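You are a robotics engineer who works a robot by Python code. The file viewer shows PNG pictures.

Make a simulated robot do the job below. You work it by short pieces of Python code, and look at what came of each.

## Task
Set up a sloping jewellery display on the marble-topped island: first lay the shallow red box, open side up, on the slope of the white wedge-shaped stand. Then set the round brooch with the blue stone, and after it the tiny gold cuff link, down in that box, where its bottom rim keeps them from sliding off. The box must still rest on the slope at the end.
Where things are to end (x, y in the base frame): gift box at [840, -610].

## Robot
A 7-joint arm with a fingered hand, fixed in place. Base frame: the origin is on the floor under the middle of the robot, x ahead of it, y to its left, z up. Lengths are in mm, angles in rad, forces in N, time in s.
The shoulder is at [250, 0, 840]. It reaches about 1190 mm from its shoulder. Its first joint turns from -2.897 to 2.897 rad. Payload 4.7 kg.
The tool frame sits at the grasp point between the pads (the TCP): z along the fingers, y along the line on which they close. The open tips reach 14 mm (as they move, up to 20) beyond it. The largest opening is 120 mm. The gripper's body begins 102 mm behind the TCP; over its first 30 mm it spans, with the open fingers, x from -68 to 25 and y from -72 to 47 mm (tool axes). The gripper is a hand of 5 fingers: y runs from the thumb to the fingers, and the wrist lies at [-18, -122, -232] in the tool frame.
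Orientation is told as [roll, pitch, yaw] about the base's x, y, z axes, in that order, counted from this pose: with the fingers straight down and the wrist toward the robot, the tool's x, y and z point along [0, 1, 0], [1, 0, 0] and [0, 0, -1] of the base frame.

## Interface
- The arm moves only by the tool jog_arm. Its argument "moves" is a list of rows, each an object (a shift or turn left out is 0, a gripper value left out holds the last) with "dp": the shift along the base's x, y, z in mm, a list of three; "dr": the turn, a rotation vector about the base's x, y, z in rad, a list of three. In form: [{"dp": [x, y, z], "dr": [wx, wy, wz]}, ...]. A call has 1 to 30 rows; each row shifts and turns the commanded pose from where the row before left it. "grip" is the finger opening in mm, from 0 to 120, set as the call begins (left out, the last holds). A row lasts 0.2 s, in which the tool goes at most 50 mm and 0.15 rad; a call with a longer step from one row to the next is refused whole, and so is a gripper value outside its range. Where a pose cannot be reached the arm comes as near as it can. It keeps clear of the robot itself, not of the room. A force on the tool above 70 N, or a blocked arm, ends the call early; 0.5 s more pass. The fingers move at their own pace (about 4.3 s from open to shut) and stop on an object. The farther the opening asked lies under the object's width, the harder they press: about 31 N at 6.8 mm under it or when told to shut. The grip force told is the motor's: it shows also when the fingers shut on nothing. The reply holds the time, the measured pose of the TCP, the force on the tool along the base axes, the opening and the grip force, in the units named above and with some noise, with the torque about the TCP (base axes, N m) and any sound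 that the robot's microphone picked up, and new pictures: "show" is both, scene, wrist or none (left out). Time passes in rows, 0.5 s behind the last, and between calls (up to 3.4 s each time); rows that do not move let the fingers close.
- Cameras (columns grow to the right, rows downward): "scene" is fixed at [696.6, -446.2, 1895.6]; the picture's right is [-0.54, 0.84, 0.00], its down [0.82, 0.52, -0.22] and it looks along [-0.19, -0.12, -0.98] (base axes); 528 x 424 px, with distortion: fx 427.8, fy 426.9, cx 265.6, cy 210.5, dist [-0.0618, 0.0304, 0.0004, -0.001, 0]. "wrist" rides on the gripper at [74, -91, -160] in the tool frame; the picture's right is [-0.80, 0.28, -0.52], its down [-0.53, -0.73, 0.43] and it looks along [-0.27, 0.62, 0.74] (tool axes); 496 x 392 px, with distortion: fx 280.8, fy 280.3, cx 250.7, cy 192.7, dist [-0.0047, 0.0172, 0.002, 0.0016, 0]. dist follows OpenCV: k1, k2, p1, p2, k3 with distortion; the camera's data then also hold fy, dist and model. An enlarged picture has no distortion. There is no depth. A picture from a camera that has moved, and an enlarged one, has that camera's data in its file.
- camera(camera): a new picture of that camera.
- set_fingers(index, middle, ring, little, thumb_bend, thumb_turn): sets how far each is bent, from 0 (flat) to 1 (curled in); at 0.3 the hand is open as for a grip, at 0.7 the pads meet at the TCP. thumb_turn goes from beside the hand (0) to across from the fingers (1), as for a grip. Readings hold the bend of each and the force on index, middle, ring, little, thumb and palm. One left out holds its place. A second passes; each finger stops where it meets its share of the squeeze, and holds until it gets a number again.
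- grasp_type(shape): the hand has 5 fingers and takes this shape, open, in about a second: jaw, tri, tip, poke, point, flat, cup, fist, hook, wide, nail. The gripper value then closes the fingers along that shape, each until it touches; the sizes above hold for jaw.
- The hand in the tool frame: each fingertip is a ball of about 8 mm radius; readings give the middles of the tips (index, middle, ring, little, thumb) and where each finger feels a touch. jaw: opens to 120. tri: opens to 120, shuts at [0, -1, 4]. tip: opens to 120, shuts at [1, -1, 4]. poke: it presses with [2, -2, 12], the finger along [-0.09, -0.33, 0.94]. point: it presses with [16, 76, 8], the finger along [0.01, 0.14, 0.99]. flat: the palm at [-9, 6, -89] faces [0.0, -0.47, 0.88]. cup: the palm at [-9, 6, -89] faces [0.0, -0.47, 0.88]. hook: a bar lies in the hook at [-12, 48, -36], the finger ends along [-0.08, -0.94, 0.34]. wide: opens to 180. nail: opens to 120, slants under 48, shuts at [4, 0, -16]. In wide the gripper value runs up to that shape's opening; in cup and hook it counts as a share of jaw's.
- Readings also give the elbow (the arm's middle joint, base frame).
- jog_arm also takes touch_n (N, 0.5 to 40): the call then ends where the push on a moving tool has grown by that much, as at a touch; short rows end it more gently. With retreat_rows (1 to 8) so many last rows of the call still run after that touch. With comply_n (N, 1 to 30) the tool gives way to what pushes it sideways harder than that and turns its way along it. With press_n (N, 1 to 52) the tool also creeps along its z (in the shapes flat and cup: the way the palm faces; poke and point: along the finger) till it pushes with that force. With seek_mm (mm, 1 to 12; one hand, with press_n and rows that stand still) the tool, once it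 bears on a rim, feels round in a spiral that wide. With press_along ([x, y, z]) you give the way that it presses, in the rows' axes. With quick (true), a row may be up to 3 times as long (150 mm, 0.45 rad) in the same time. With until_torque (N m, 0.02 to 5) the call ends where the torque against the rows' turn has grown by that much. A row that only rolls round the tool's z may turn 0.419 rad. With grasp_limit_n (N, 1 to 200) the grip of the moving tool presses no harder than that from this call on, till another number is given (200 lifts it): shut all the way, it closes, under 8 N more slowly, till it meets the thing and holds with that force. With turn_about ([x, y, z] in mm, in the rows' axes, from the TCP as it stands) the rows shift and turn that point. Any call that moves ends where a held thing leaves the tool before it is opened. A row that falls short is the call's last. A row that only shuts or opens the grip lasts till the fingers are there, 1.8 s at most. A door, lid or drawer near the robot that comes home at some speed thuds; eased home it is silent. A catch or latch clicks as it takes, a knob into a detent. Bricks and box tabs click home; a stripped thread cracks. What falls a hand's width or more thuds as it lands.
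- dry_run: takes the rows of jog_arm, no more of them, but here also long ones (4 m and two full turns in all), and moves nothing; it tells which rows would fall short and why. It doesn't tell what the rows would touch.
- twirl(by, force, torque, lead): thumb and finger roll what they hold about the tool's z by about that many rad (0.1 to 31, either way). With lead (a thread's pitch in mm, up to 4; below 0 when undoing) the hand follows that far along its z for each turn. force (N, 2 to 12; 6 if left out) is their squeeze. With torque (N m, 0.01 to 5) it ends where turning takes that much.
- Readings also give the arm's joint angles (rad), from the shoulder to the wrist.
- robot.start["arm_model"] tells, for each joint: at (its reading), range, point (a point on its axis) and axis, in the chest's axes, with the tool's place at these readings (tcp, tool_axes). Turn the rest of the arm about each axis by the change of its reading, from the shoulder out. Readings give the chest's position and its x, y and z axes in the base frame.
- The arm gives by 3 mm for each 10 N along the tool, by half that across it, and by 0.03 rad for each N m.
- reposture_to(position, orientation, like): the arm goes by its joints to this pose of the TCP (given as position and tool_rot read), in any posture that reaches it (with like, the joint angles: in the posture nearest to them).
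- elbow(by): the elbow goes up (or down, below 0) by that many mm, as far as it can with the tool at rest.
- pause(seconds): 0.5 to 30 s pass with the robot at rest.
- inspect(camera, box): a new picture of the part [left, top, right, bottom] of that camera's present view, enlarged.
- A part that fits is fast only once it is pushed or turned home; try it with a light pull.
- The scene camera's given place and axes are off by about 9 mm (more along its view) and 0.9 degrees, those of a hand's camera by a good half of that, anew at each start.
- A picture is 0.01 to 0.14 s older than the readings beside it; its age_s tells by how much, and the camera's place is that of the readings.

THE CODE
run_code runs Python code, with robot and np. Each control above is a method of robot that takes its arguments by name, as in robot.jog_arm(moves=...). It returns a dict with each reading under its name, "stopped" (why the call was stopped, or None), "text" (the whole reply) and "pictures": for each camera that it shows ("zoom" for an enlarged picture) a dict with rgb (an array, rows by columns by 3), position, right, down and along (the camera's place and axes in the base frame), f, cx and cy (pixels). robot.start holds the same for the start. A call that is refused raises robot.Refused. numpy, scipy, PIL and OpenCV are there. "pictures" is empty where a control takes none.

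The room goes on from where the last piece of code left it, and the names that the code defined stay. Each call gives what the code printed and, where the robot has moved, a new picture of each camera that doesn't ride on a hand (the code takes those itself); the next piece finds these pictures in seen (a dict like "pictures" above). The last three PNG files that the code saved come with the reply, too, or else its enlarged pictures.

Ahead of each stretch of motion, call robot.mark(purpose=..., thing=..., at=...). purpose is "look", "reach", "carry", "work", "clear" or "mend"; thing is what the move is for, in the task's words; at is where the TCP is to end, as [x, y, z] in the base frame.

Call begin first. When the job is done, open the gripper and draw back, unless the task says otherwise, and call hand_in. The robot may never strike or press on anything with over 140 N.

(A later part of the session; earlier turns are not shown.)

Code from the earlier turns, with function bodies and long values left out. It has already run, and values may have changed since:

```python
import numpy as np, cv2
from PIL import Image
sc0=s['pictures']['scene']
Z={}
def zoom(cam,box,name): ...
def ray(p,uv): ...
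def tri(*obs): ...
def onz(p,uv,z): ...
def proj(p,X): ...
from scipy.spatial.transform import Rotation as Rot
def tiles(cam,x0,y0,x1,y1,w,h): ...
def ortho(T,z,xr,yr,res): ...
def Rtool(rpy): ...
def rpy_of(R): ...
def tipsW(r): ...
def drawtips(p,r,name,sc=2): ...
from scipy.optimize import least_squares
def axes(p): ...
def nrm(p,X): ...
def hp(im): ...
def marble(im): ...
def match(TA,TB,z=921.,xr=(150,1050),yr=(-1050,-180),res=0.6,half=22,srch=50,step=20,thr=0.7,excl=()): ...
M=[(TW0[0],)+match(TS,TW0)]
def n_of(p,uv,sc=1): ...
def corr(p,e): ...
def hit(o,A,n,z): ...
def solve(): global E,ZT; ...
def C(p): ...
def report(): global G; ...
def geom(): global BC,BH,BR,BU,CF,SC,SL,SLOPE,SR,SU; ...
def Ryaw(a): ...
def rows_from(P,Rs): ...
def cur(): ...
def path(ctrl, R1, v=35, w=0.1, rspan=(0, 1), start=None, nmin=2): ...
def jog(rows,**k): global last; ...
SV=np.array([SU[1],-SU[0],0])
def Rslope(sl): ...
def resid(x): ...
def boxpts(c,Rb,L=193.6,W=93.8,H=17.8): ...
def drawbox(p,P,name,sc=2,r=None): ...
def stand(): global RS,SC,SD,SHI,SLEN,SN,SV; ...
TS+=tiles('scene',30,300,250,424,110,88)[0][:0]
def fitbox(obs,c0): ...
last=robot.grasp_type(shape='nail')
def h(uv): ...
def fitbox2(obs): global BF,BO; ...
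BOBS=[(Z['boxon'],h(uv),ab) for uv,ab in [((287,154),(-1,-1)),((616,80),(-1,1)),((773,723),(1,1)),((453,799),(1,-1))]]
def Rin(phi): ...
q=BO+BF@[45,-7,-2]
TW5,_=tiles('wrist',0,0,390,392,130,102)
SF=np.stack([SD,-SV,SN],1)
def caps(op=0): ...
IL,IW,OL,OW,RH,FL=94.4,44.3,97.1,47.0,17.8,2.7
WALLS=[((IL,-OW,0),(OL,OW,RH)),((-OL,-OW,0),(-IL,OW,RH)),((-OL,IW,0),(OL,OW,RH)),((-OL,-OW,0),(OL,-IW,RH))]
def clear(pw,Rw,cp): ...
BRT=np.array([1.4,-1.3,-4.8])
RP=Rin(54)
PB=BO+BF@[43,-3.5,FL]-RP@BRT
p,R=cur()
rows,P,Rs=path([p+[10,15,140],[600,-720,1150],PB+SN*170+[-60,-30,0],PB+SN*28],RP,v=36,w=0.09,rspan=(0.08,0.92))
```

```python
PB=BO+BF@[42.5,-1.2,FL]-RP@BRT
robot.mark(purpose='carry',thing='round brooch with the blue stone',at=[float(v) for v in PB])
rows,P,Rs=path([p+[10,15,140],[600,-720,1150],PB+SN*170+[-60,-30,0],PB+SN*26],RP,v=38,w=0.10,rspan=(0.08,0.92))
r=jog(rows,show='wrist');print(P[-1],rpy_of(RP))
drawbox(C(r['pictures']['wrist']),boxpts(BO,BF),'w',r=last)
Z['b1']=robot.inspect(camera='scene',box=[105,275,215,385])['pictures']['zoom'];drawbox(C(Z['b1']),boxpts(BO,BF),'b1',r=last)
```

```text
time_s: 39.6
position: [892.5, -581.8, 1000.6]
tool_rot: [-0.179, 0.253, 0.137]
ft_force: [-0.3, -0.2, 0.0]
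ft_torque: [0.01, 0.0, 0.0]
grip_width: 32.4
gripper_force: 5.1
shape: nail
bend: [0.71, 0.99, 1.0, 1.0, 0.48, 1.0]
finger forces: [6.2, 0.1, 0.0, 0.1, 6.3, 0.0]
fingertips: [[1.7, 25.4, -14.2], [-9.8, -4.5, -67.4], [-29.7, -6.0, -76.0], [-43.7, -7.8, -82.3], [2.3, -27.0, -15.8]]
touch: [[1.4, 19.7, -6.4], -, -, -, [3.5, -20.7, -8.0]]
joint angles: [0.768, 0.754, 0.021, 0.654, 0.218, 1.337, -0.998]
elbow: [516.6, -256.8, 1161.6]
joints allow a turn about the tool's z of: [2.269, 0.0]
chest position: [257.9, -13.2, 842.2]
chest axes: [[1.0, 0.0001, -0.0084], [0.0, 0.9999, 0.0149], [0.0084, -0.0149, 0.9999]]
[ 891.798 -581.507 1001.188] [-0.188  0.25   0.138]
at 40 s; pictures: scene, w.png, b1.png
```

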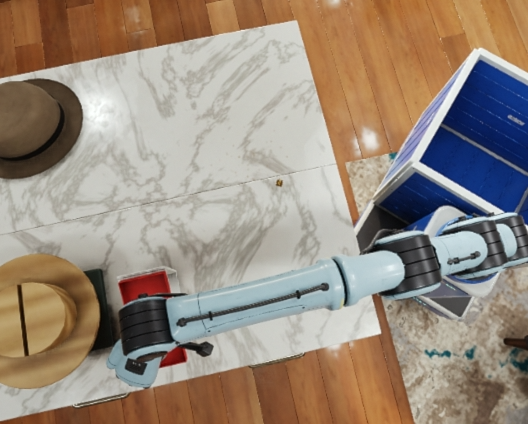

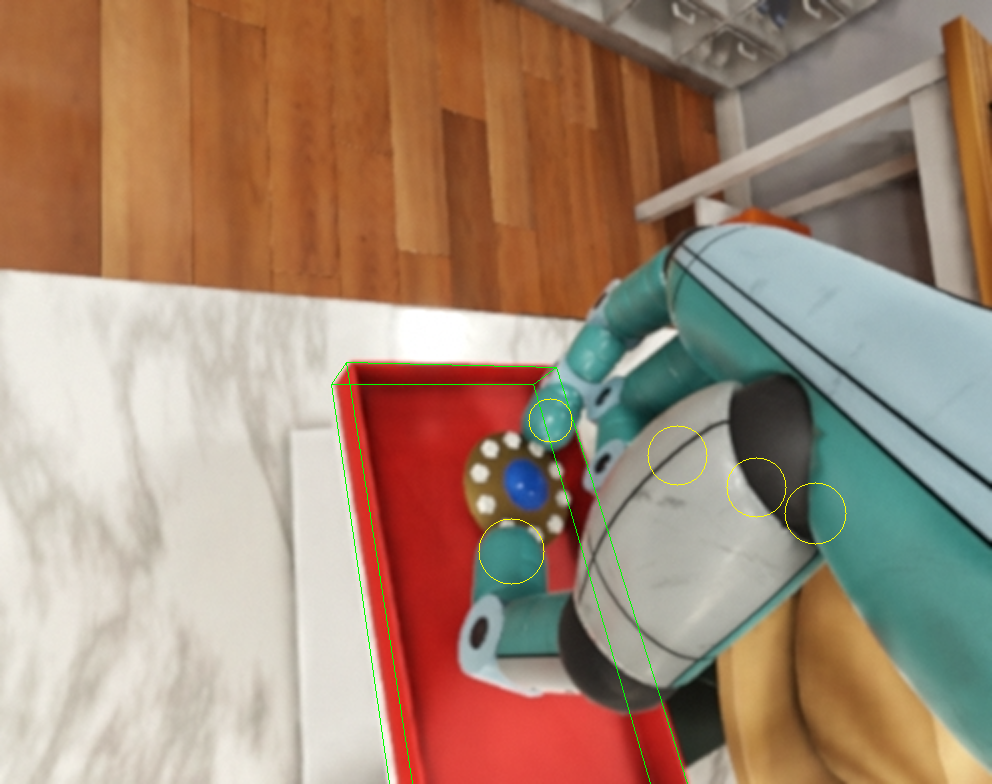

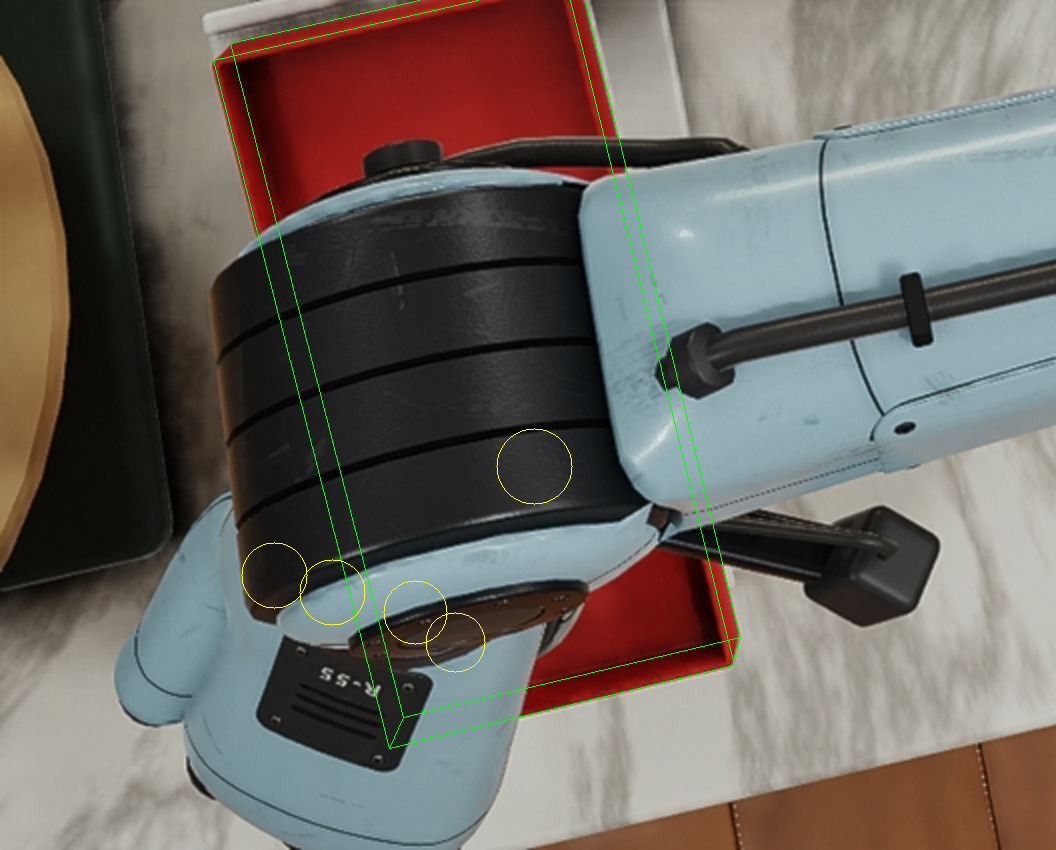

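```python
CAMT=np.array([73.7,-90.9,-160.2])
def best_p():
    p,R=cur();c=robot.camera(camera='wrist')['pictures']['wrist'];pc=c['position']-R@CAMT
    print('tcp',p,'by camera',pc);return (p+pc)/2,R
p,R=best_p()
d=PB-p;dn=-d@SN;sh=d+SN*dn;rv=Rot.from_matrix(RP@R.T).as_rotvec();print(dn,sh,rv)
st=[3,5,5,4.5,3.5,2]+[1.2]*6;fr=[.3,.4,.3]+[0]*9
rows=[dict(dp=[float(v) for v in -SN*a+sh*b],dr=[float(v) for v in rv*b]) for a,b in zip(st,fr)]
r=jog(rows,touch_n=1.5,show='wrist')
p,R=best_p();print('brooch in box',(p+R@BRT-BO)@BF,clear(p,R,caps(3)))
Z['b2']=robot.inspect(camera='wrist',box=[140,130,380,370])['pictures']['zoom'];drawbox(C(Z['b2']),boxpts(BO,BF),'b2',r=last)
```

```text
tcp [ 892.5 -581.8 1000.6] by camera [ 891.846 -581.62  1000.229]
25.30003654306449 [-0.525  0.05   0.107] [-0.008 -0.004  0.004]
time_s: 42.4
position: [886.4, -586.9, 977.3]
tool_rot: [-0.193, 0.247, 0.136]
ft_force: [0.5, 0.2, 0.1]
ft_torque: [-0.01, -0.02, -0.01]
grip_width: 32.7
gripper_force: 5.1
shape: nail
bend: [0.71, 0.99, 1.0, 1.0, 0.48, 1.0]
finger forces: [7.4, 0.0, 0.0, 0.0, 6.3, 0.0]
fingertips: [[2.0, 24.8, -14.1], [-9.8, -4.5, -67.4], [-29.7, -6.0, -76.0], [-43.7, -7.8, -82.3], [2.3, -27.0, -15.8]]
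touch: [[0.6, 19.8, -7.9], -, -, -, [3.3, -20.6, -8.1]]
joint angles: [0.777, 0.698, 0.072, 0.738, 0.225, 1.248, -1.031]
elbow: [501.0, -250.7, 1175.3]
joints allow a turn about the tool's z of: [2.443, -0.175]
chest position: [257.9, -13.1, 842.2]
chest axes: [[1.0, 0.0002, -0.0084], [-0.0001, 0.9999, 0.0149], [0.0084, -0.0149, 0.9999]]
stopped in row 11: the force on the tool changed by as much as was asked; the commanded pose now lies on the row's line, as far along as the tool got
tcp [ 886.4 -586.9  977.3] by camera [ 885.838 -587.5    977.028]
brooch in box [42.217 -1.123  3.358] [ 4.01   4.472  4.163 -0.668]
at 42 s; pictures: scene, b2.png
```

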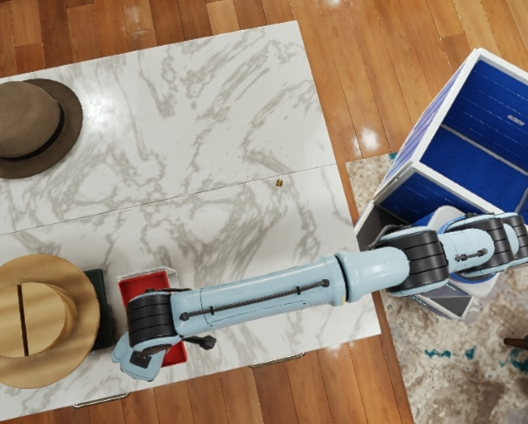

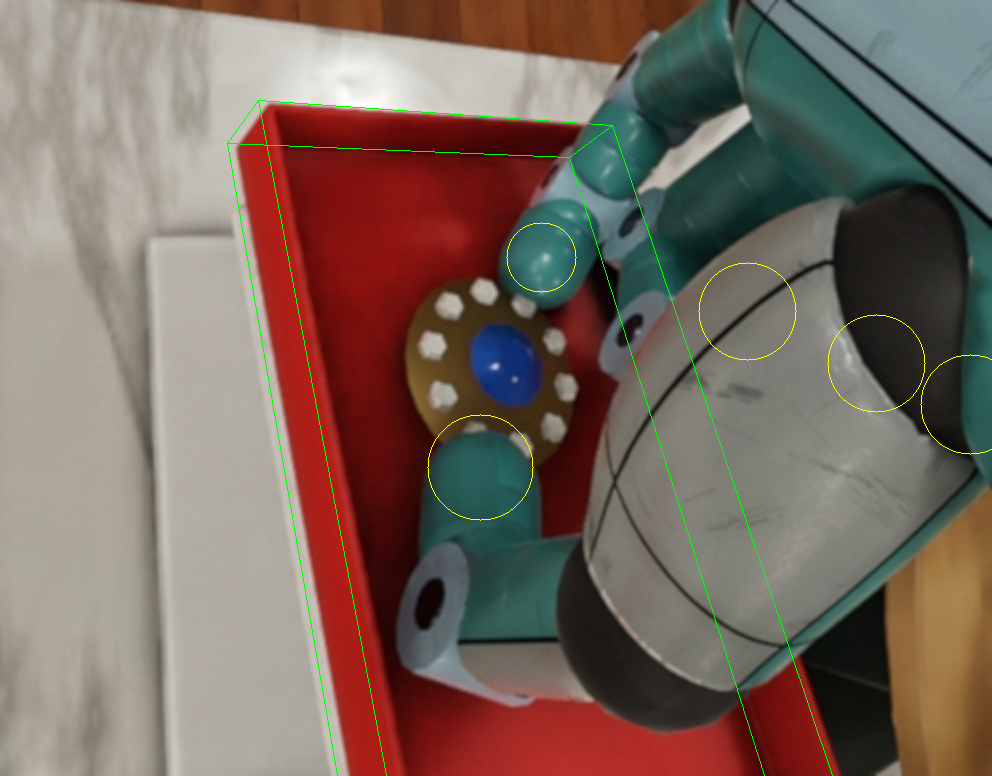

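```python
robot.mark(purpose='clear',thing='round brooch with the blue stone',at=[float(v) for v in p+SN*1.5])
r=jog([dict(dp=[float(v) for v in SN*1.5])],grip=39)
p,R=best_p();print('brooch in box',(p+R@BRT-BO)@BF,clear(p,R,caps(3)))
Z['b2']=robot.inspect(camera='wrist',box=[140,130,380,370])['pictures']['zoom'];drawbox(C(Z['b2']),boxpts(BO,BF),'b2',r=last)
Z['b1']=robot.inspect(camera='scene',box=[100,262,205,378])['pictures']['zoom'];drawbox(C(Z['b1']),boxpts(BO,BF),'b1')
```

```text
time_s: 43.1
position: [887.2, -588.0, 977.6]
tool_rot: [-0.195, 0.247, 0.136]
ft_force: [0.1, -0.2, 0.5]
ft_torque: [-0.02, 0.0, 0.01]
grip_width: 36.5
gripper_force: 0.1
shape: nail
bend: [0.69, 0.99, 1.0, 1.0, 0.48, 1.0]
finger forces: [0.1, 0.0, 0.0, 0.2, 0.0, 0.0]
fingertips: [[2.3, 26.9, -14.2], [-9.8, -4.5, -67.4], [-29.7, -6.0, -76.0], [-43.5, -7.6, -81.7], [1.3, -29.4, -15.9]]
joint angles: [0.777, 0.703, 0.068, 0.731, 0.223, 1.251, -1.03]
elbow: [507.6, -252.0, 1171.1]
joints allow a turn about the tool's z of: [2.443, -0.175]
chest position: [257.8, -13.2, 842.2]
chest axes: [[1.0, 0.0, -0.0084], [0.0001, 0.9999, 0.0149], [0.0084, -0.0149, 0.9999]]
tcp [ 887.2 -588.   977.6] by camera [ 885.627 -588.777  978.929]
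brooch in box [41.279 -2.161  4.206] [5.147 5.646 3.431 0.181]
at 43 s; pictures: scene, b2.png, b1.png
```

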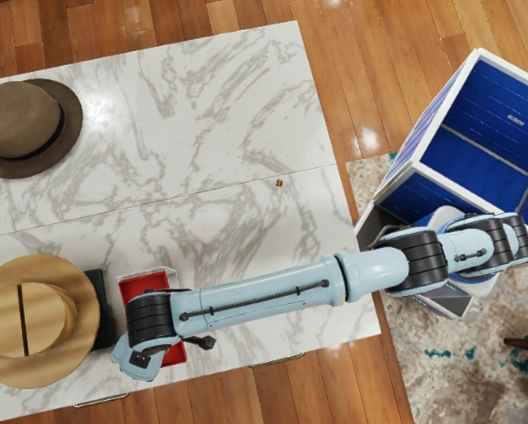

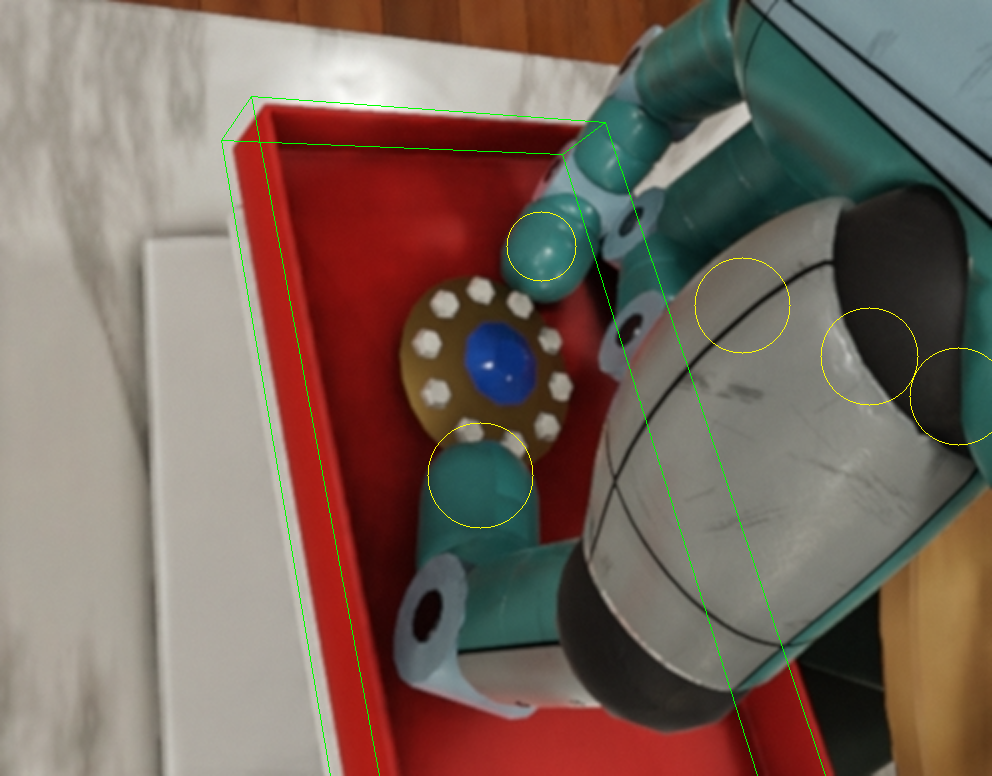

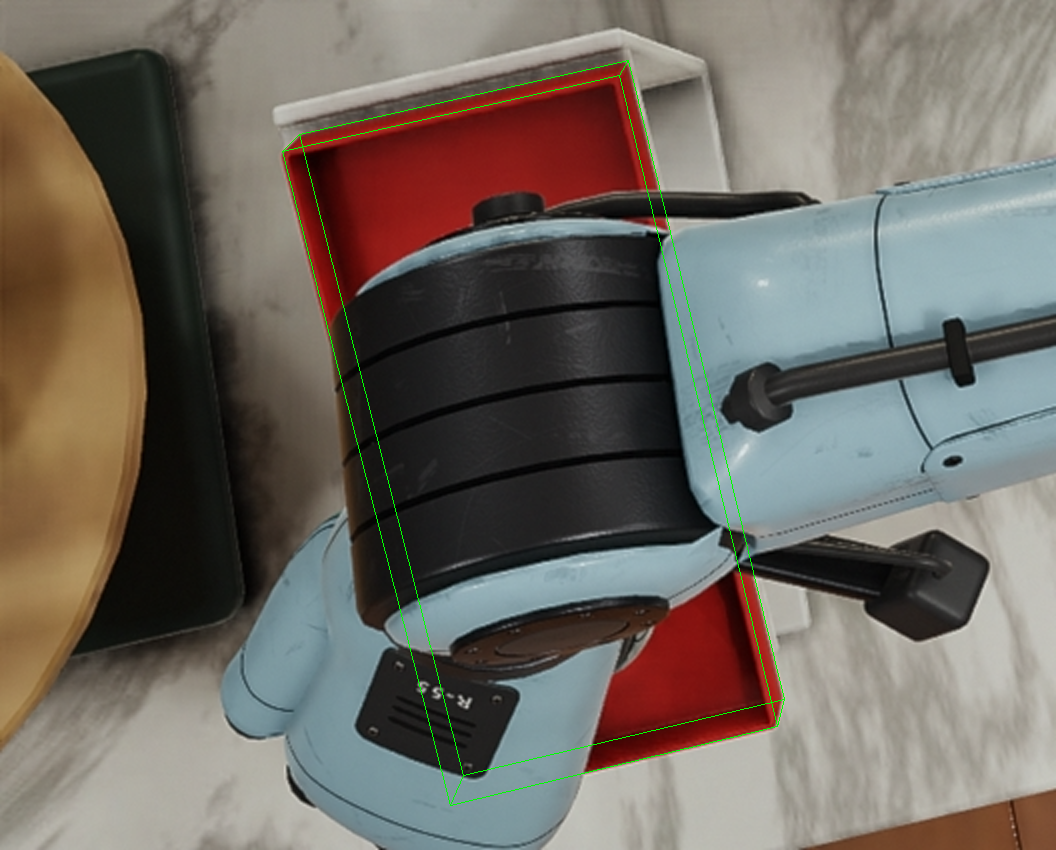

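```python
def locate(T,xr=(650,1150),yr=(-850,-330),**k):
    # pose of this wrist view from the marble pattern, scene fit held fixed
    na,nb=match(TS,T,z=ZT,xr=xr,yr=yr,res=0.5,srch=70,half=18,step=12,**k)
    o,A=corr(sc0,E[:6]);Xw=hit(o,A,na,ZT)
    def f(e):
        o2,A2=corr(T[0],E[6:12]+e)
        return np.r_[e[:3]/1.5,e[3:]/0.0015,((Xw-hit(o2,A2,nb,ZT))[:,:2]/(0.25*max(1,np.sqrt(len(na)/60)))).ravel()]
    q=least_squares(f,np.zeros(6),x_scale='jac');print('view err',q.x,np.sqrt(np.diag(np.linalg.inv(q.jac.T@q.jac)))[:3]);return q.x
def CW(pic,e):
    o,A=corr(pic,E[6:12]+e);q=dict(pic);q.update(position=o,right=A[:,0],down=A[:,1],along=A[:,2]);return q
def tcp_from(pic,e): return pic['position']+axes(pic)@e[:3]-cur()[1]@CAMT
def inbox(pic,uv,hh):
    o,d=ray(pic,uv);o=(o-BO)@BF;d=d@BF;return o+d*(hh-o[2])/d[2]
T,_=tiles('wrist',0,125,260,392,100,80);ev=locate(T)
pv=tcp_from(T[0],ev);print(pv,(pv+R@BRT-BO)@BF)
print('stone',inbox(CW(Z['b2'],ev),h((511,355)),FL+11.3),'corner',inbox(CW(Z['b2'],ev),h((265,108)),17.6))
drawbox(CW(Z['b2'],ev),boxpts(BO,BF),'b2')
def caps2(f):
    a=[([2.0,26.7,-14.0],[0,45,-19.5],9.8),([1.5,-29.4,-15.6],[-1.5,-55.7,-23.5],10.5)]
    b=[([1.2,32.8,-12.6],[0,49.5,-18.8],9.8),([1.5,-34,-14.1],[-1.5,-59.8,-24.3],10.5)]
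    return np.array([np.r_[(np.array(x[0])*(1-f)+np.array(y[0])*f)*(1-t)+(np.array(x[1])*(1-f)+np.array(y[1])*f)*t,x[2]] for x,y in zip(a,b) for t in np.linspace(0,1,8)])
TT=np.array([1.5,-34,-14.1]);t0=(pv+R@TT-BO)@BF;print('thumb',t0)
```

```text
matches 113 106 mean shift [-19.094  -9.544   0.   ]
view err [-1.636 -1.336 -0.072  0.    -0.    -0.   ] [0.315 0.326 0.196]
[ 885.667 -586.792  978.204] [41.878 -0.508  4.336]
stone [43.217  0.428 14.   ] corner [96.031 45.97  17.6  ]
thumb [15.556 18.936 13.552]
at 43 s; pictures: b2.png
```

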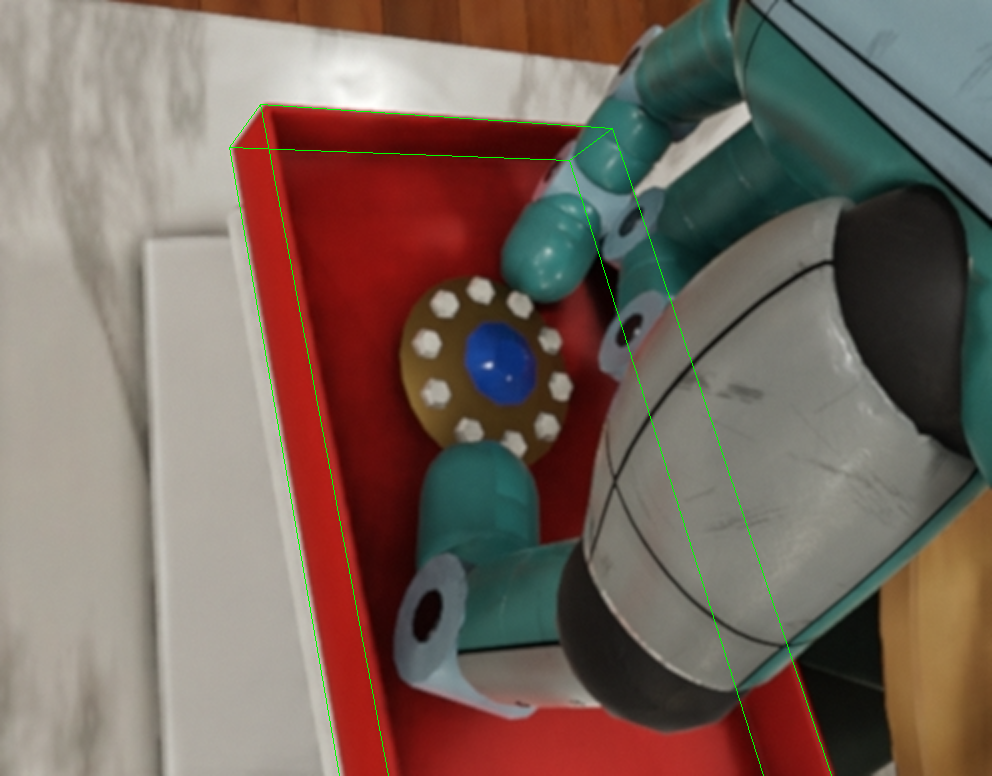

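```python
du=BF@np.array([0.83,-0.557,0])
Tw=pv+R@TT
th=[0,0.11,0.22,0.305,0.305,0.305,0.305,0.305,0.305,0.305];lf=[0,1,1.2,1.2]+[1.2]*6;ps=[0,0,0,1,5,10,15,20,25,29]
Rs=[R@Rot.from_euler('x',-a).as_matrix() for a in th]
P=[Tw+SN*l+du*s_-Rk@TT for Rk,l,s_ in zip(Rs,lf,ps)]
for k,(a,b) in enumerate(zip(P,Rs)): print(clear(a,b,caps2(min(1,(k+.5)/2))))
rows=rows_from(P,Rs);t=robot.dry_run(moves=rows+[dict(dp=[float(v) for v in du*14])])['text'];print(t)
if t.startswith('every'):
    robot.mark(purpose='carry',thing='round brooch with the blue stone',at=[float(v) for v in P[-1]+du*11])
    r=jog(rows,grip=48,touch_n=2)
    p,R=cur();T,_=tiles('wrist',0,40,260,392,100,80);ev=locate(T);pv=tcp_from(T[0],ev);print(pv,P[-1],(pv+R@TT-BO)@BF,clear(pv,R,caps2(1)))
    Z['b2']=robot.inspect(camera='wrist',box=[140,150,380,370])['pictures']['zoom'];drawbox(CW(Z['b2'],ev),boxpts(BO,BF),'b2')
```

```text
[5.282 4.763 5.023 0.759]
[7.946 2.655 8.01  1.854]
[14.956  1.148 14.715  1.552]
[20.076  1.499 19.245  1.552]
[17.694  3.727 17.538  1.552]
[14.718  6.512 15.408  1.552]
[11.765  9.297 13.298  1.552]
[ 9.173 12.082 11.346  1.552]
[ 7.21  14.867  9.599  1.552]
[ 6.251 17.095  8.387  1.552]
every row is in reach
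fingertips at the last pose, as now bent (base frame): [[957.0, -567.0, 993.0], [925.0, -576.0, 1045.0], [925.0, -594.0, 1057.0], [926.0, -607.0, 1066.0], [902.0, -578.0, 991.0]]
time_s: 45.5
position: [918.2, -580.4, 981.2]
tool_rot: [-0.192, -0.051, 0.201]
ft_force: [-0.3, 0.5, 0.0]
ft_torque: [0.0, 0.06, 0.0]
grip_width: 48.5
gripper_force: 0.0
shape: nail
bend: [0.63, 0.93, 0.95, 0.96, 0.42, 1.0]
finger forces: [0.0, 0.0, 0.1, 0.0, 0.6, 0.0]
fingertips: [[1.6, 32.1, -14.3], [-10.4, -5.0, -56.3], [-29.8, -7.9, -66.0], [-42.4, -10.0, -73.5], [1.5, -33.5, -16.9]]
touch: [-, -, -, -, [1.7, -27.0, -7.5]]
joint angles: [0.824, 0.592, 0.161, 0.859, 0.569, 1.042, -1.257]
elbow: [476.9, -244.8, 1190.7]
joints allow a turn about the tool's z of: [2.618, -0.349]
chest position: [257.8, -13.2, 842.2]
chest axes: [[1.0, 0.0001, -0.0084], [0.0, 0.9999, 0.0149], [0.0084, -0.0149, 0.9999]]
matches 46 40 mean shift [-21.742  -9.43    0.   ]
view err [-2.417 -0.353 -1.804 -0.001  0.     0.002] [0.348 0.345 0.317]
[ 916.946 -579.113  981.36 ] [ 918.383 -578.823  981.662] [38.437  3.444 14.094] [ 5.804 16.567  8.36   0.894]
at 46 s; pictures: scene, b2.png
```

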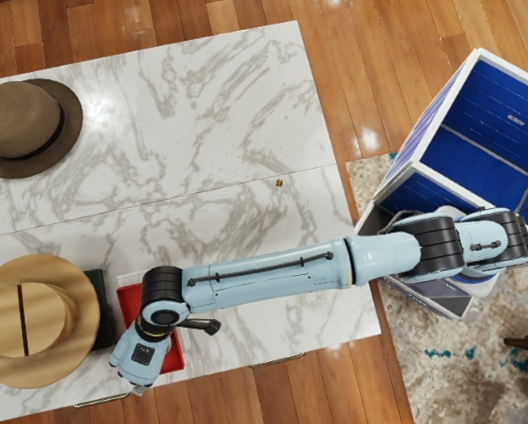

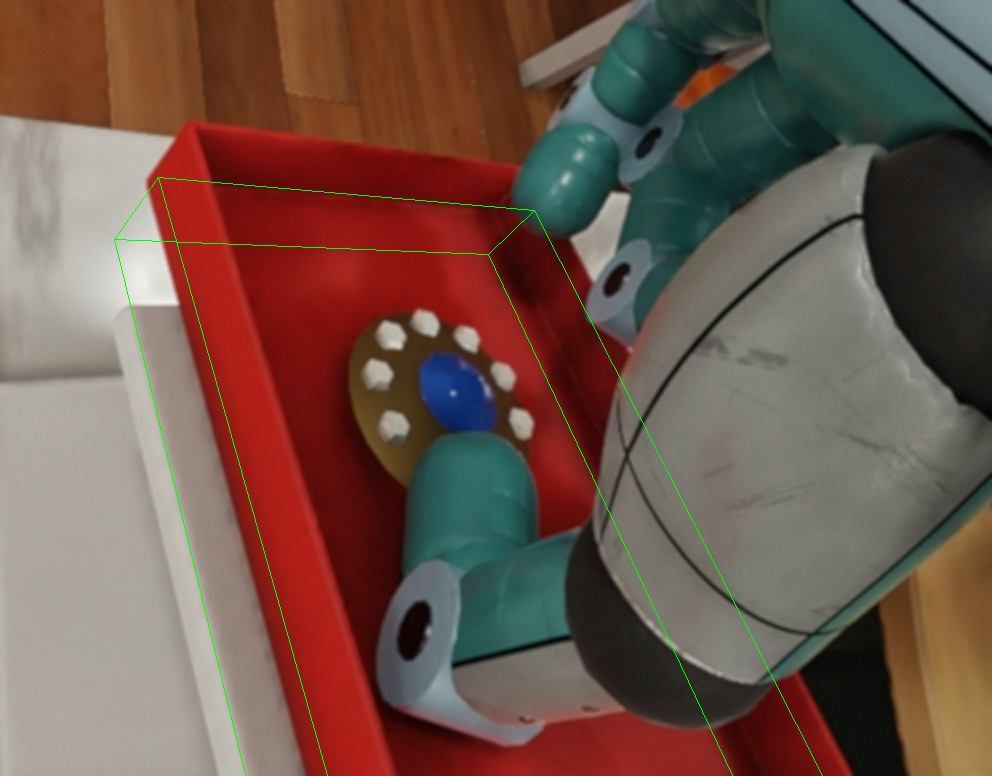

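```python
Z['m1']=robot.inspect(camera='scene',box=[100,262,205,388])['pictures']['zoom'];drawbox(C(Z['m1']),boxpts(BO,BF),'m1')
Z['m2']=robot.inspect(camera='wrist',box=[150,175,310,310])['pictures']['zoom'];drawbox(CW(Z['m2'],ev),boxpts(BO,BF),'m2')
```

```text
at 46 s; pictures: m1.png, m2.png
```

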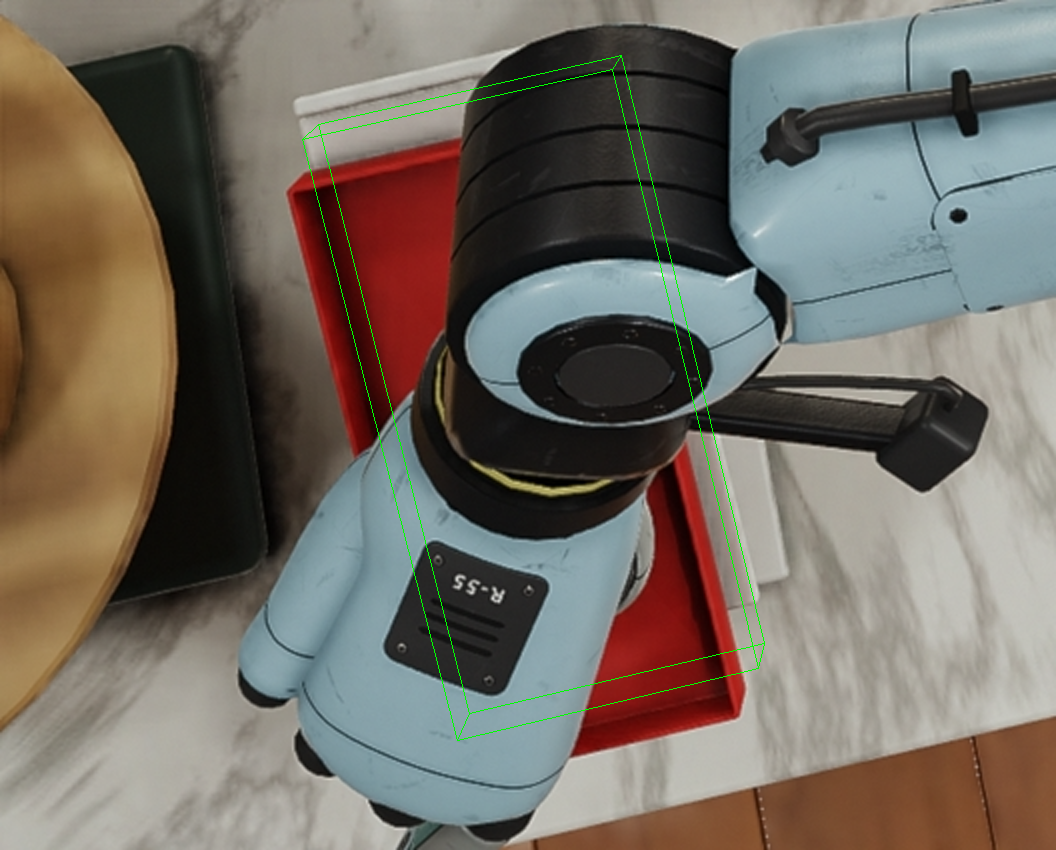

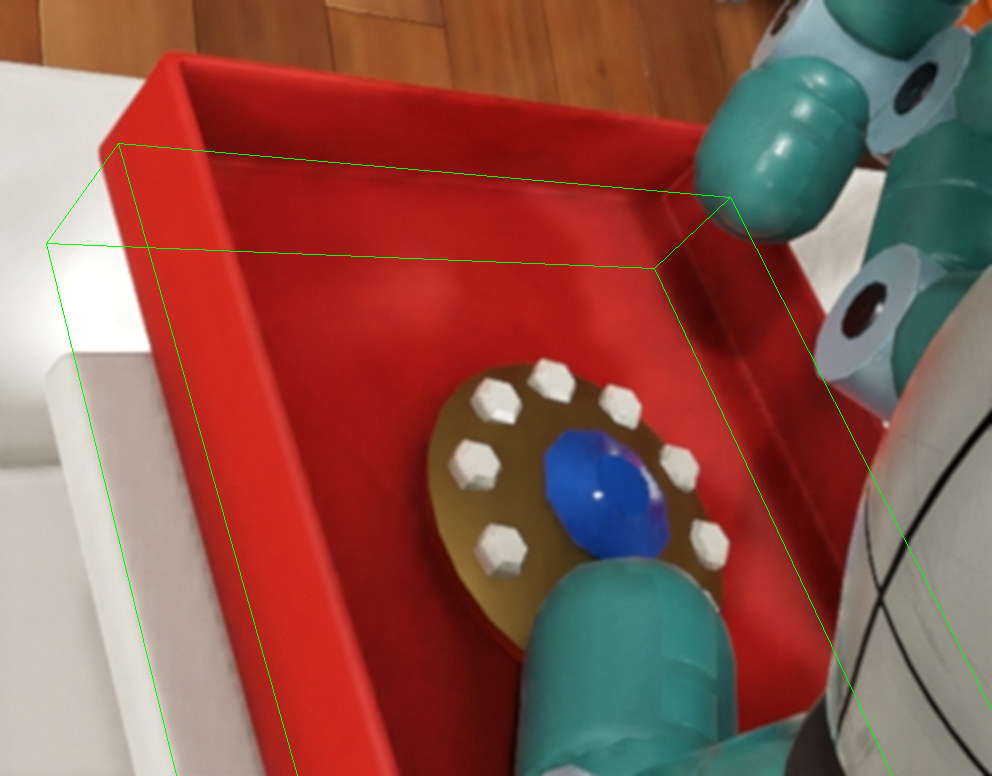

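```python
BO0,BF0=BO.copy(),BF.copy()
def fitbox3(obs):
    global BO,BF
    def f(x):
        Rb=SF@Rot.from_euler('z',x[2]).as_matrix();out=[]
        for pic,uv,(a,b) in obs:
            X=SC+SF@[x[0],x[1],x[3]]+Rb@[a*191.5/2,b*91.3/2,17.55];o,d=ray(pic,uv);out.append(np.cross(X-o,d))
        return np.r_[np.concatenate(out),x[3]*0.5]
    q=least_squares(f,[8,2,0,0]);x=q.x
    BF=SF@Rot.from_euler('z',x[2]).as_matrix();BO=SC+SF@[x[0],x[1],x[3]]
    print('box in slope frame',x[[0,1,3]],np.degrees(x[2]),'res',np.linalg.norm(q.fun[:-1].reshape(-1,3),axis=1),'centre',BO+9*SN)
fitbox3([(C(Z['m1']),h((292,193)),(-1,-1)),(C(Z['m1']),h((736,713)),(1,1)),(CW(Z['m2'],ev),h((174,57)),(1,1))])
print('stone',inbox(CW(Z['m2'],ev),h((622,487)),FL+11.3))
print('touch',(pv+R@[1.7,-27,-7.5]-BO)@BF,'thumb',(pv+R@[1.5,-33.5,-16.5]-BO)@BF,'index',(pv+R@[1.6,32.1,-14.3]-BO)@BF)
```

```text
box in slope frame [21.845 -6.298 -0.108] -0.16762565444878583 res [0.461 0.493 0.188] centre [ 873.17  -607.968  995.823]
stone [42.126  1.743 14.   ]
touch [31.553  6.972  9.909] thumb [24.247 12.088 16.523] index [ 75.664 -24.648  34.268]
at 46 s; pictures: none, as the robot has not moved
```

```python
IPT=np.array([-1.5,-59.5,-24.6])
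ip0=(pv+R@IPT-BO)@BF;print('IP',ip0)
hz=ip0[2]+1.5
W=lambda u,v,z:BO+BF@[u,v,z]-R@IPT
dm=np.array([8-21.85,3+6.3]);dmu=dm/np.linalg.norm(dm)
cc=np.array([-IL+10,IW-10]);pre=cc-dmu*7;end=cc+dm
rowsA,P,Rs=path([W(ip0[0]-8,ip0[1]+3,hz+3),W(pre[0]+25,pre[1]-4,hz+1),W(*pre,hz)],R,v=20,start=(pv,R))
for a in P: print((a+R@IPT-BO)@BF,clear(a,R,caps2(1)))
rowsB,P2,_=path([W(*end,hz)],R,v=4.5,start=(P[-1],R))
print(len(rowsB),robot.dry_run(moves=rowsA+rowsB)['text'])
```

```text
IP [ 0.407 25.589 16.411]
[ 0.407 25.589 16.411] [13.617  8.101 14.153  0.884]
[-6.427 26.704 18.146] [19.727  6.985 16.12   2.619]
[-20.893  27.358  19.111] [30.72   6.357 17.245  3.584]
[-38.952  27.756  19.166] [44.998  5.962 17.582  3.638]
[-57.     28.39   18.726] [60.814  5.309 17.787  3.198]
[-71.47   29.47   18.196] [74.09   4.219 18.287  2.669]
[-78.589  30.398  17.911] [80.75   3.291 18.812  2.384]
8 every row is in reach
fingertips at the last pose, as now bent (base frame): [[871.0, -624.0, 1028.0], [834.0, -635.0, 1069.0], [832.0, -652.0, 1082.0], [832.0, -664.0, 1092.0], [807.0, -636.0, 1026.0]]
at 46 s; pictures: scene
```

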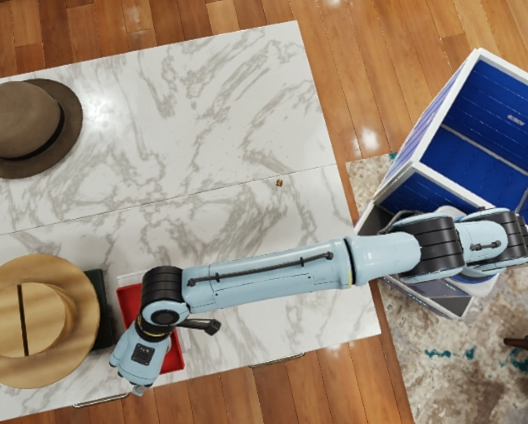

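```python
hz=17.3
robot.mark(purpose='mend',thing='shallow red box',at=[float(v) for v in W(*end,hz)])
rowsA,P,Rs=path([W(ip0[0]-8,ip0[1]+3,hz+4),W(pre[0]+25,pre[1]-4,hz+1.5),W(*pre,hz)],R,v=20,start=(pv,R))
r=jog(rowsA)
p,R=cur();T,_=tiles('wrist',0,40,260,392,100,80);ev=locate(T);pv=tcp_from(T[0],ev);print(pv,P[-1],(pv+R@IPT-BO)@BF,clear(pv,R,caps2(1)))
Z['b2']=robot.inspect(camera='wrist',box=[60,90,400,392])['pictures']['zoom'];drawbox(CW(Z['b2'],ev),boxpts(BO,BF),'b2')
Z['m1']=robot.inspect(camera='scene',box=[100,262,205,388])['pictures']['zoom'];drawbox(C(Z['m1']),boxpts(BO,BF),'m1')
```

```text
time_s: 47.4
position: [863.9, -629.9, 1006.8]
tool_rot: [-0.191, -0.052, 0.198]
ft_force: [-0.8, 0.6, 0.1]
ft_torque: [0.01, 0.01, 0.0]
grip_width: 48.8
gripper_force: 0.1
shape: nail
bend: [0.63, 0.93, 0.95, 0.96, 0.42, 1.0]
finger forces: [0.1, 0.0, 0.0, 0.0, 0.0, 0.0]
fingertips: [[1.6, 32.1, -14.3], [-10.4, -5.0, -56.3], [-29.8, -7.9, -66.0], [-42.4, -10.0, -73.5], [1.5, -34.9, -15.7]]
joint angles: [0.92, 0.621, 0.126, 0.799, 0.593, 1.15, -1.307]
elbow: [455.4, -268.0, 1185.9]
joints allow a turn about the tool's z of: [2.618, -0.349]
chest position: [257.9, -13.2, 842.2]
chest axes: [[1.0, 0.0002, -0.0084], [-0.0001, 0.9999, 0.0149], [0.0084, -0.0149, 0.9999]]
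matches 72 62 mean shift [-20.302 -10.492   0.   ]
view err [-1.14  -0.671 -1.368  0.001  0.001 -0.   ] [0.288 0.373 0.204]
[ 861.997 -628.575 1007.159] [ 860.79  -628.944 1006.41 ] [-77.669  29.937  18.323] [80.209  3.752 18.577  2.813]
at 47 s; pictures: scene, b2.png, m1.png
```

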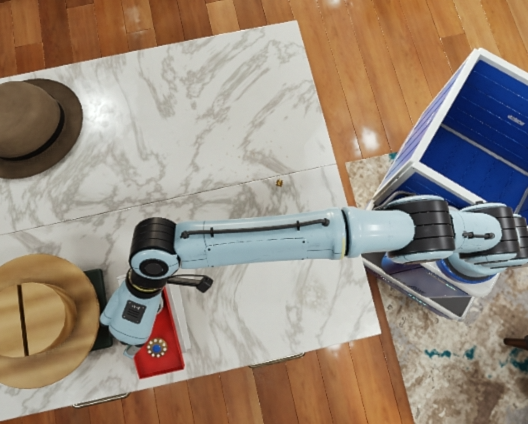

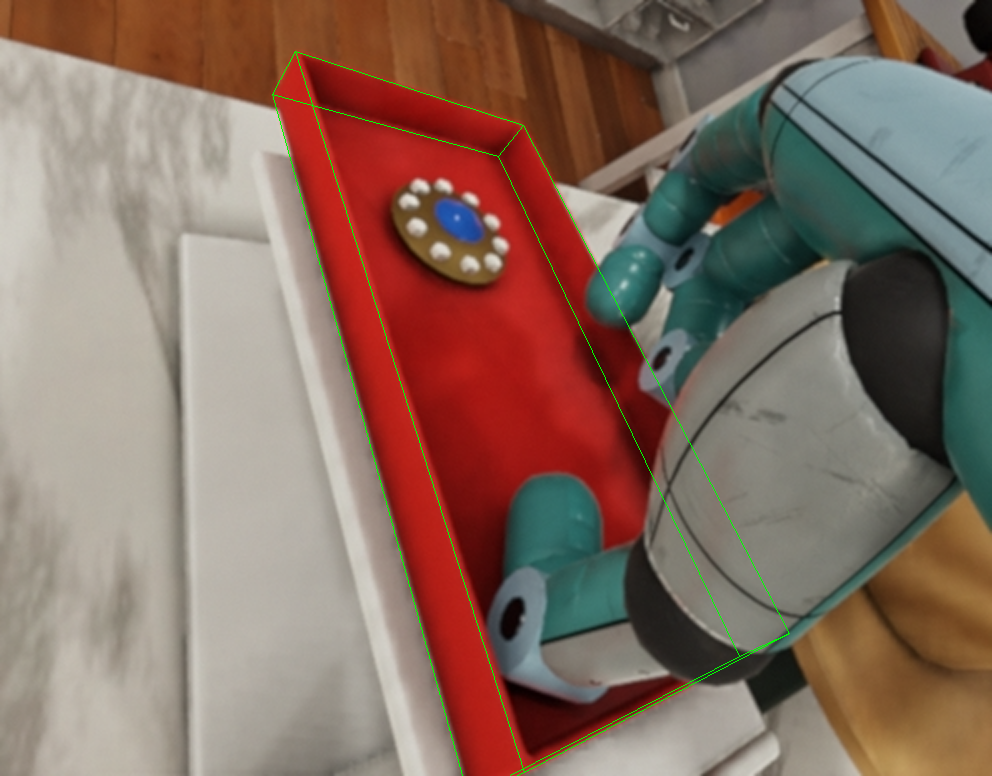

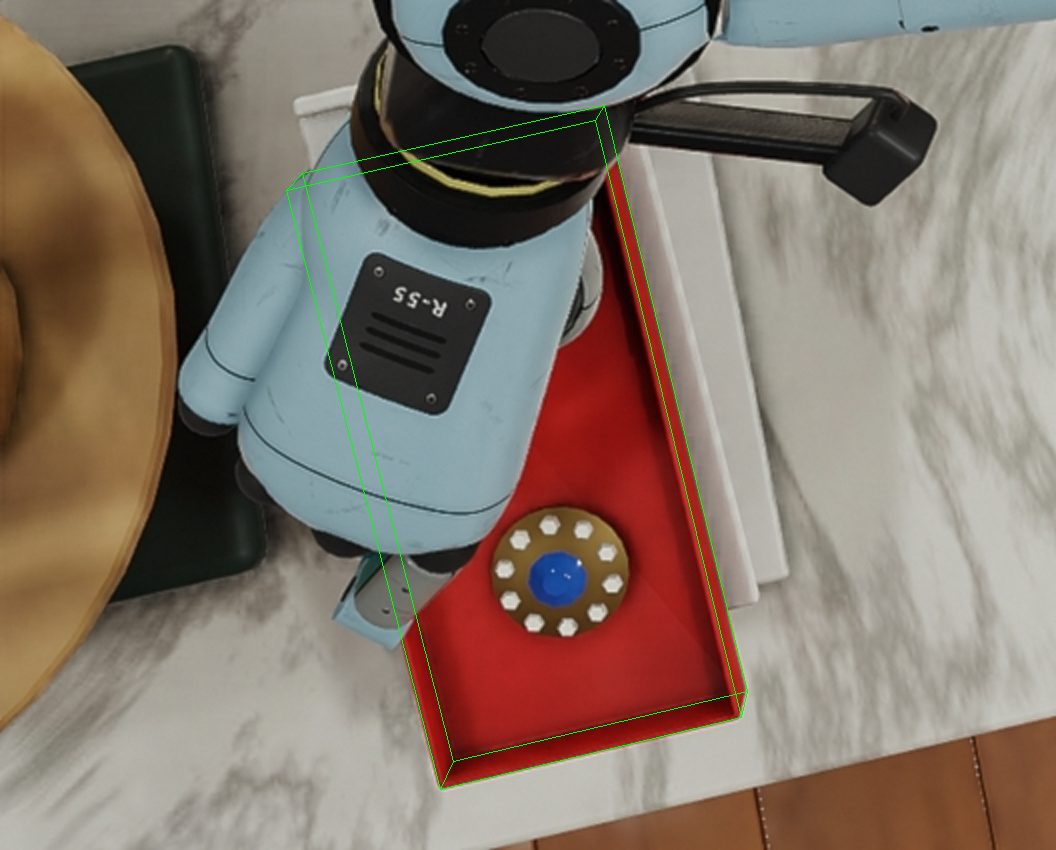

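```python
W=lambda u,v,z:BO+BF@[u,v,z]-R@IPT
end=cc+np.array([-14,8.8])
rowsB,P2,_=path([W(pre[0]-2,pre[1]+0.5,hz-0.5),W(*end,hz)],R,v=4.5,start=(pv,R))
r=jog(rowsB,touch_n=2)
p,R=cur();T,_=tiles('wrist',0,40,260,392,100,80);ev=locate(T);pv=tcp_from(T[0],ev);print(pv,P2[-1],(pv+R@IPT-BO)@BF)
Z['b2']=robot.inspect(camera='wrist',box=[60,90,400,392])['pictures']['zoom'];drawbox(CW(Z['b2'],ev),boxpts(BO0,BF0),'b2')
Z['m1']=robot.inspect(camera='scene',box=[100,262,205,388])['pictures']['zoom'];drawbox(C(Z['m1']),boxpts(BO0,BF0),'m1')
```

```text
time_s: 49.4
position: [841.4, -634.4, 1010.3]
tool_rot: [-0.19, -0.051, 0.198]
ft_force: [0.3, -0.1, -0.4]
ft_torque: [0.01, -0.01, -0.04]
grip_width: 48.6
gripper_force: 0.0
shape: nail
bend: [0.63, 0.93, 0.95, 0.96, 0.42, 1.0]
finger forces: [0.1, 0.1, 0.1, 0.0, 0.2, 0.0]
fingertips: [[1.6, 32.1, -14.3], [-10.4, -5.0, -56.3], [-29.8, -7.9, -66.0], [-42.4, -10.0, -73.5], [1.5, -34.9, -15.7]]
touch: [-, -, -, -, [-7.2, -66.9, -29.7]]
joint angles: [0.948, 0.585, 0.138, 0.833, 0.606, 1.154, -1.34]
elbow: [442.2, -264.4, 1195.4]
joints allow a turn about the tool's z of: [2.618, -0.349]
chest position: [257.8, -13.2, 842.2]
chest axes: [[1.0, 0.0001, -0.0084], [0.0, 0.9999, 0.0149], [0.0084, -0.0149, 0.9999]]
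matches 132 114 mean shift [-19.849 -10.204   0.   ]
view err [-1.729 -1.026 -0.019  0.     0.     0.   ] [0.297 0.343 0.205]
[ 839.495 -633.486 1011.119] [ 838.533 -633.552 1012.527] [-97.295  42.432  16.243]
at 49 s; pictures: scene, b2.png, m1.png
```

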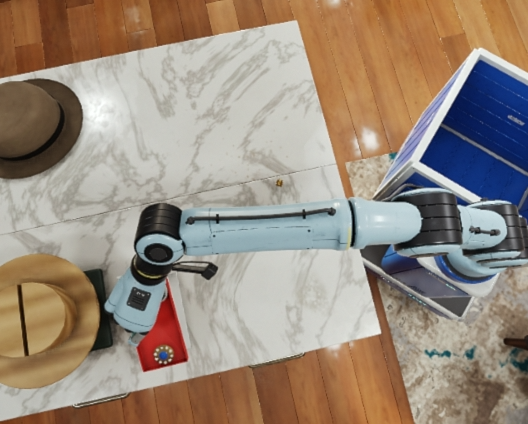

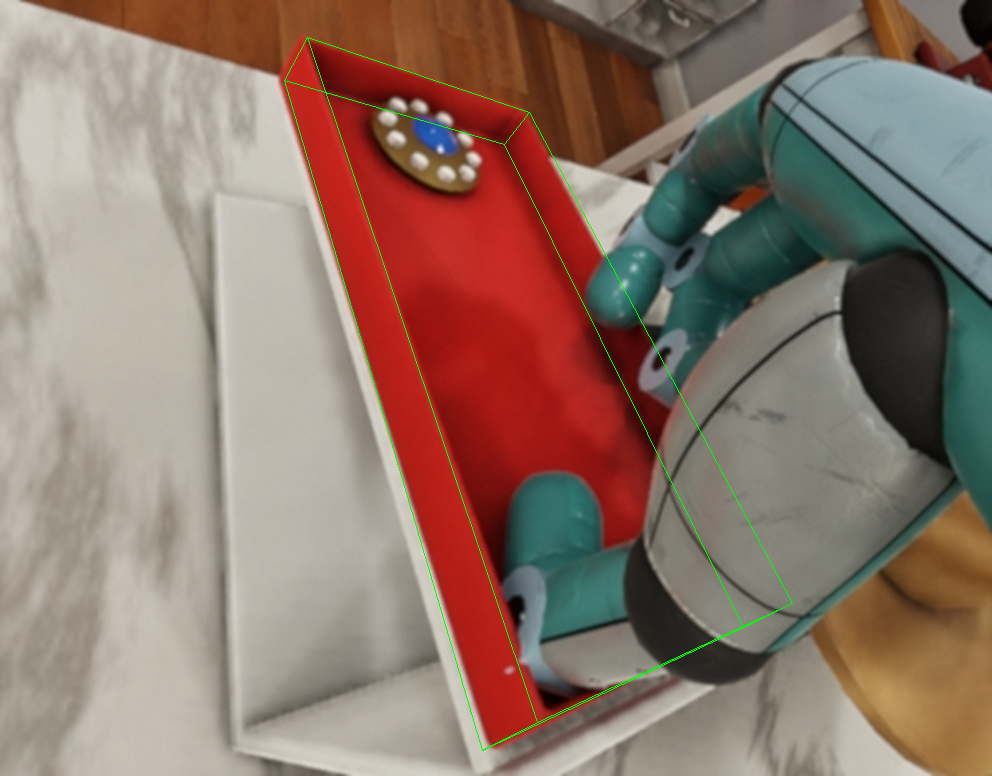

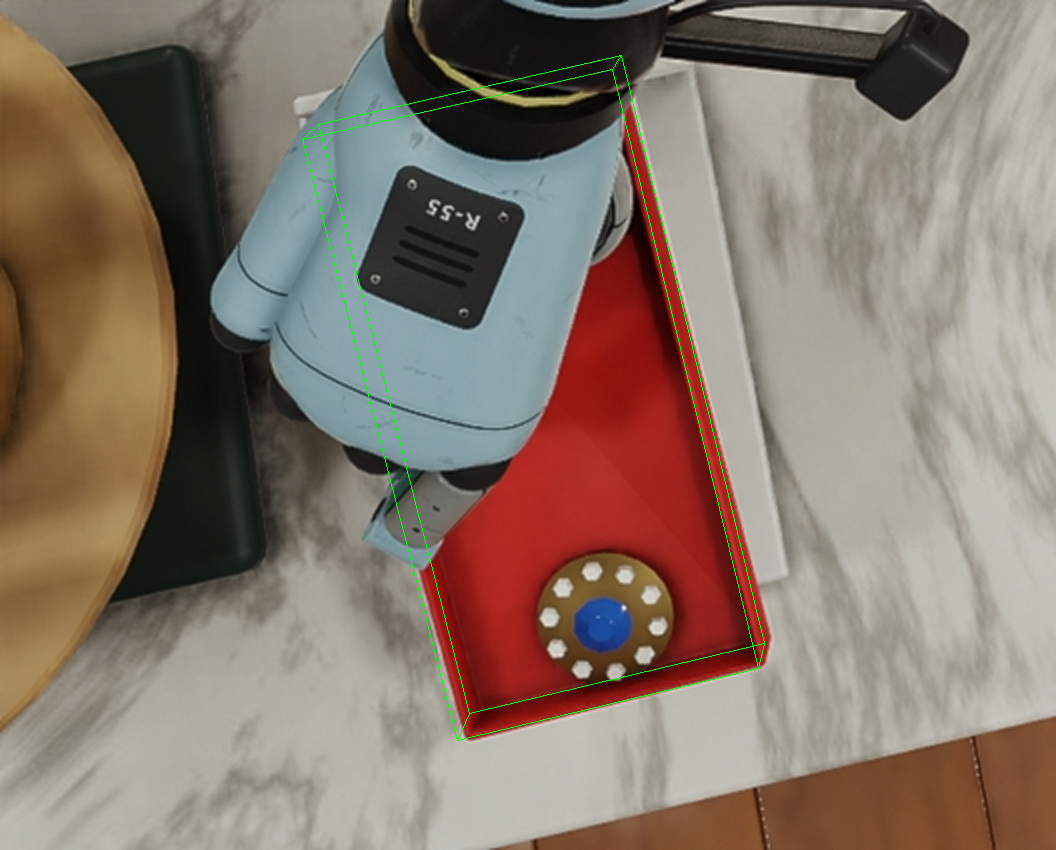

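```python
robot.mark(purpose='clear',thing='shallow red box',at=[float(v) for v in pv+du*6+SN*3])
r=jog([dict(dp=[float(v) for v in du*2.5+SN*0.5]),dict(dp=[float(v) for v in du*3.5+SN*2.5])])
Z['m1b']=robot.inspect(camera='scene',box=[100,262,205,388])['pictures']['zoom'];drawbox(C(Z['m1b']),boxpts(BO0,BF0),'m1')
Z['b2']=robot.inspect(camera='wrist',box=[60,90,400,392])['pictures']['zoom'];Image.fromarray(Z['b2']['rgb']).resize((992,776)).save('b2.png')
```

```text
time_s: 50.1
position: [846.0, -632.9, 1012.5]
tool_rot: [-0.19, -0.051, 0.2]
ft_force: [-0.6, -0.4, -0.6]
ft_torque: [0.02, 0.02, 0.03]
grip_width: 48.6
gripper_force: 0.1
shape: nail
bend: [0.63, 0.93, 0.95, 0.96, 0.42, 1.0]
finger forces: [0.0, 0.0, 0.0, 0.0, 0.1, 0.1]
fingertips: [[1.6, 32.1, -14.3], [-10.4, -5.0, -56.3], [-29.8, -7.9, -66.0], [-42.4, -10.0, -73.5], [1.2, -34.0, -16.0]]
joint angles: [0.941, 0.595, 0.133, 0.82, 0.6, 1.159, -1.328]
elbow: [445.2, -265.8, 1195.1]
joints allow a turn about the tool's z of: [2.618, -0.349]
chest position: [257.8, -13.2, 842.2]
chest axes: [[1.0, 0.0001, -0.0084], [0.0, 0.9999, 0.0149], [0.0084, -0.0149, 0.9999]]
at 50 s; pictures: scene, m1.png, b2.png
```

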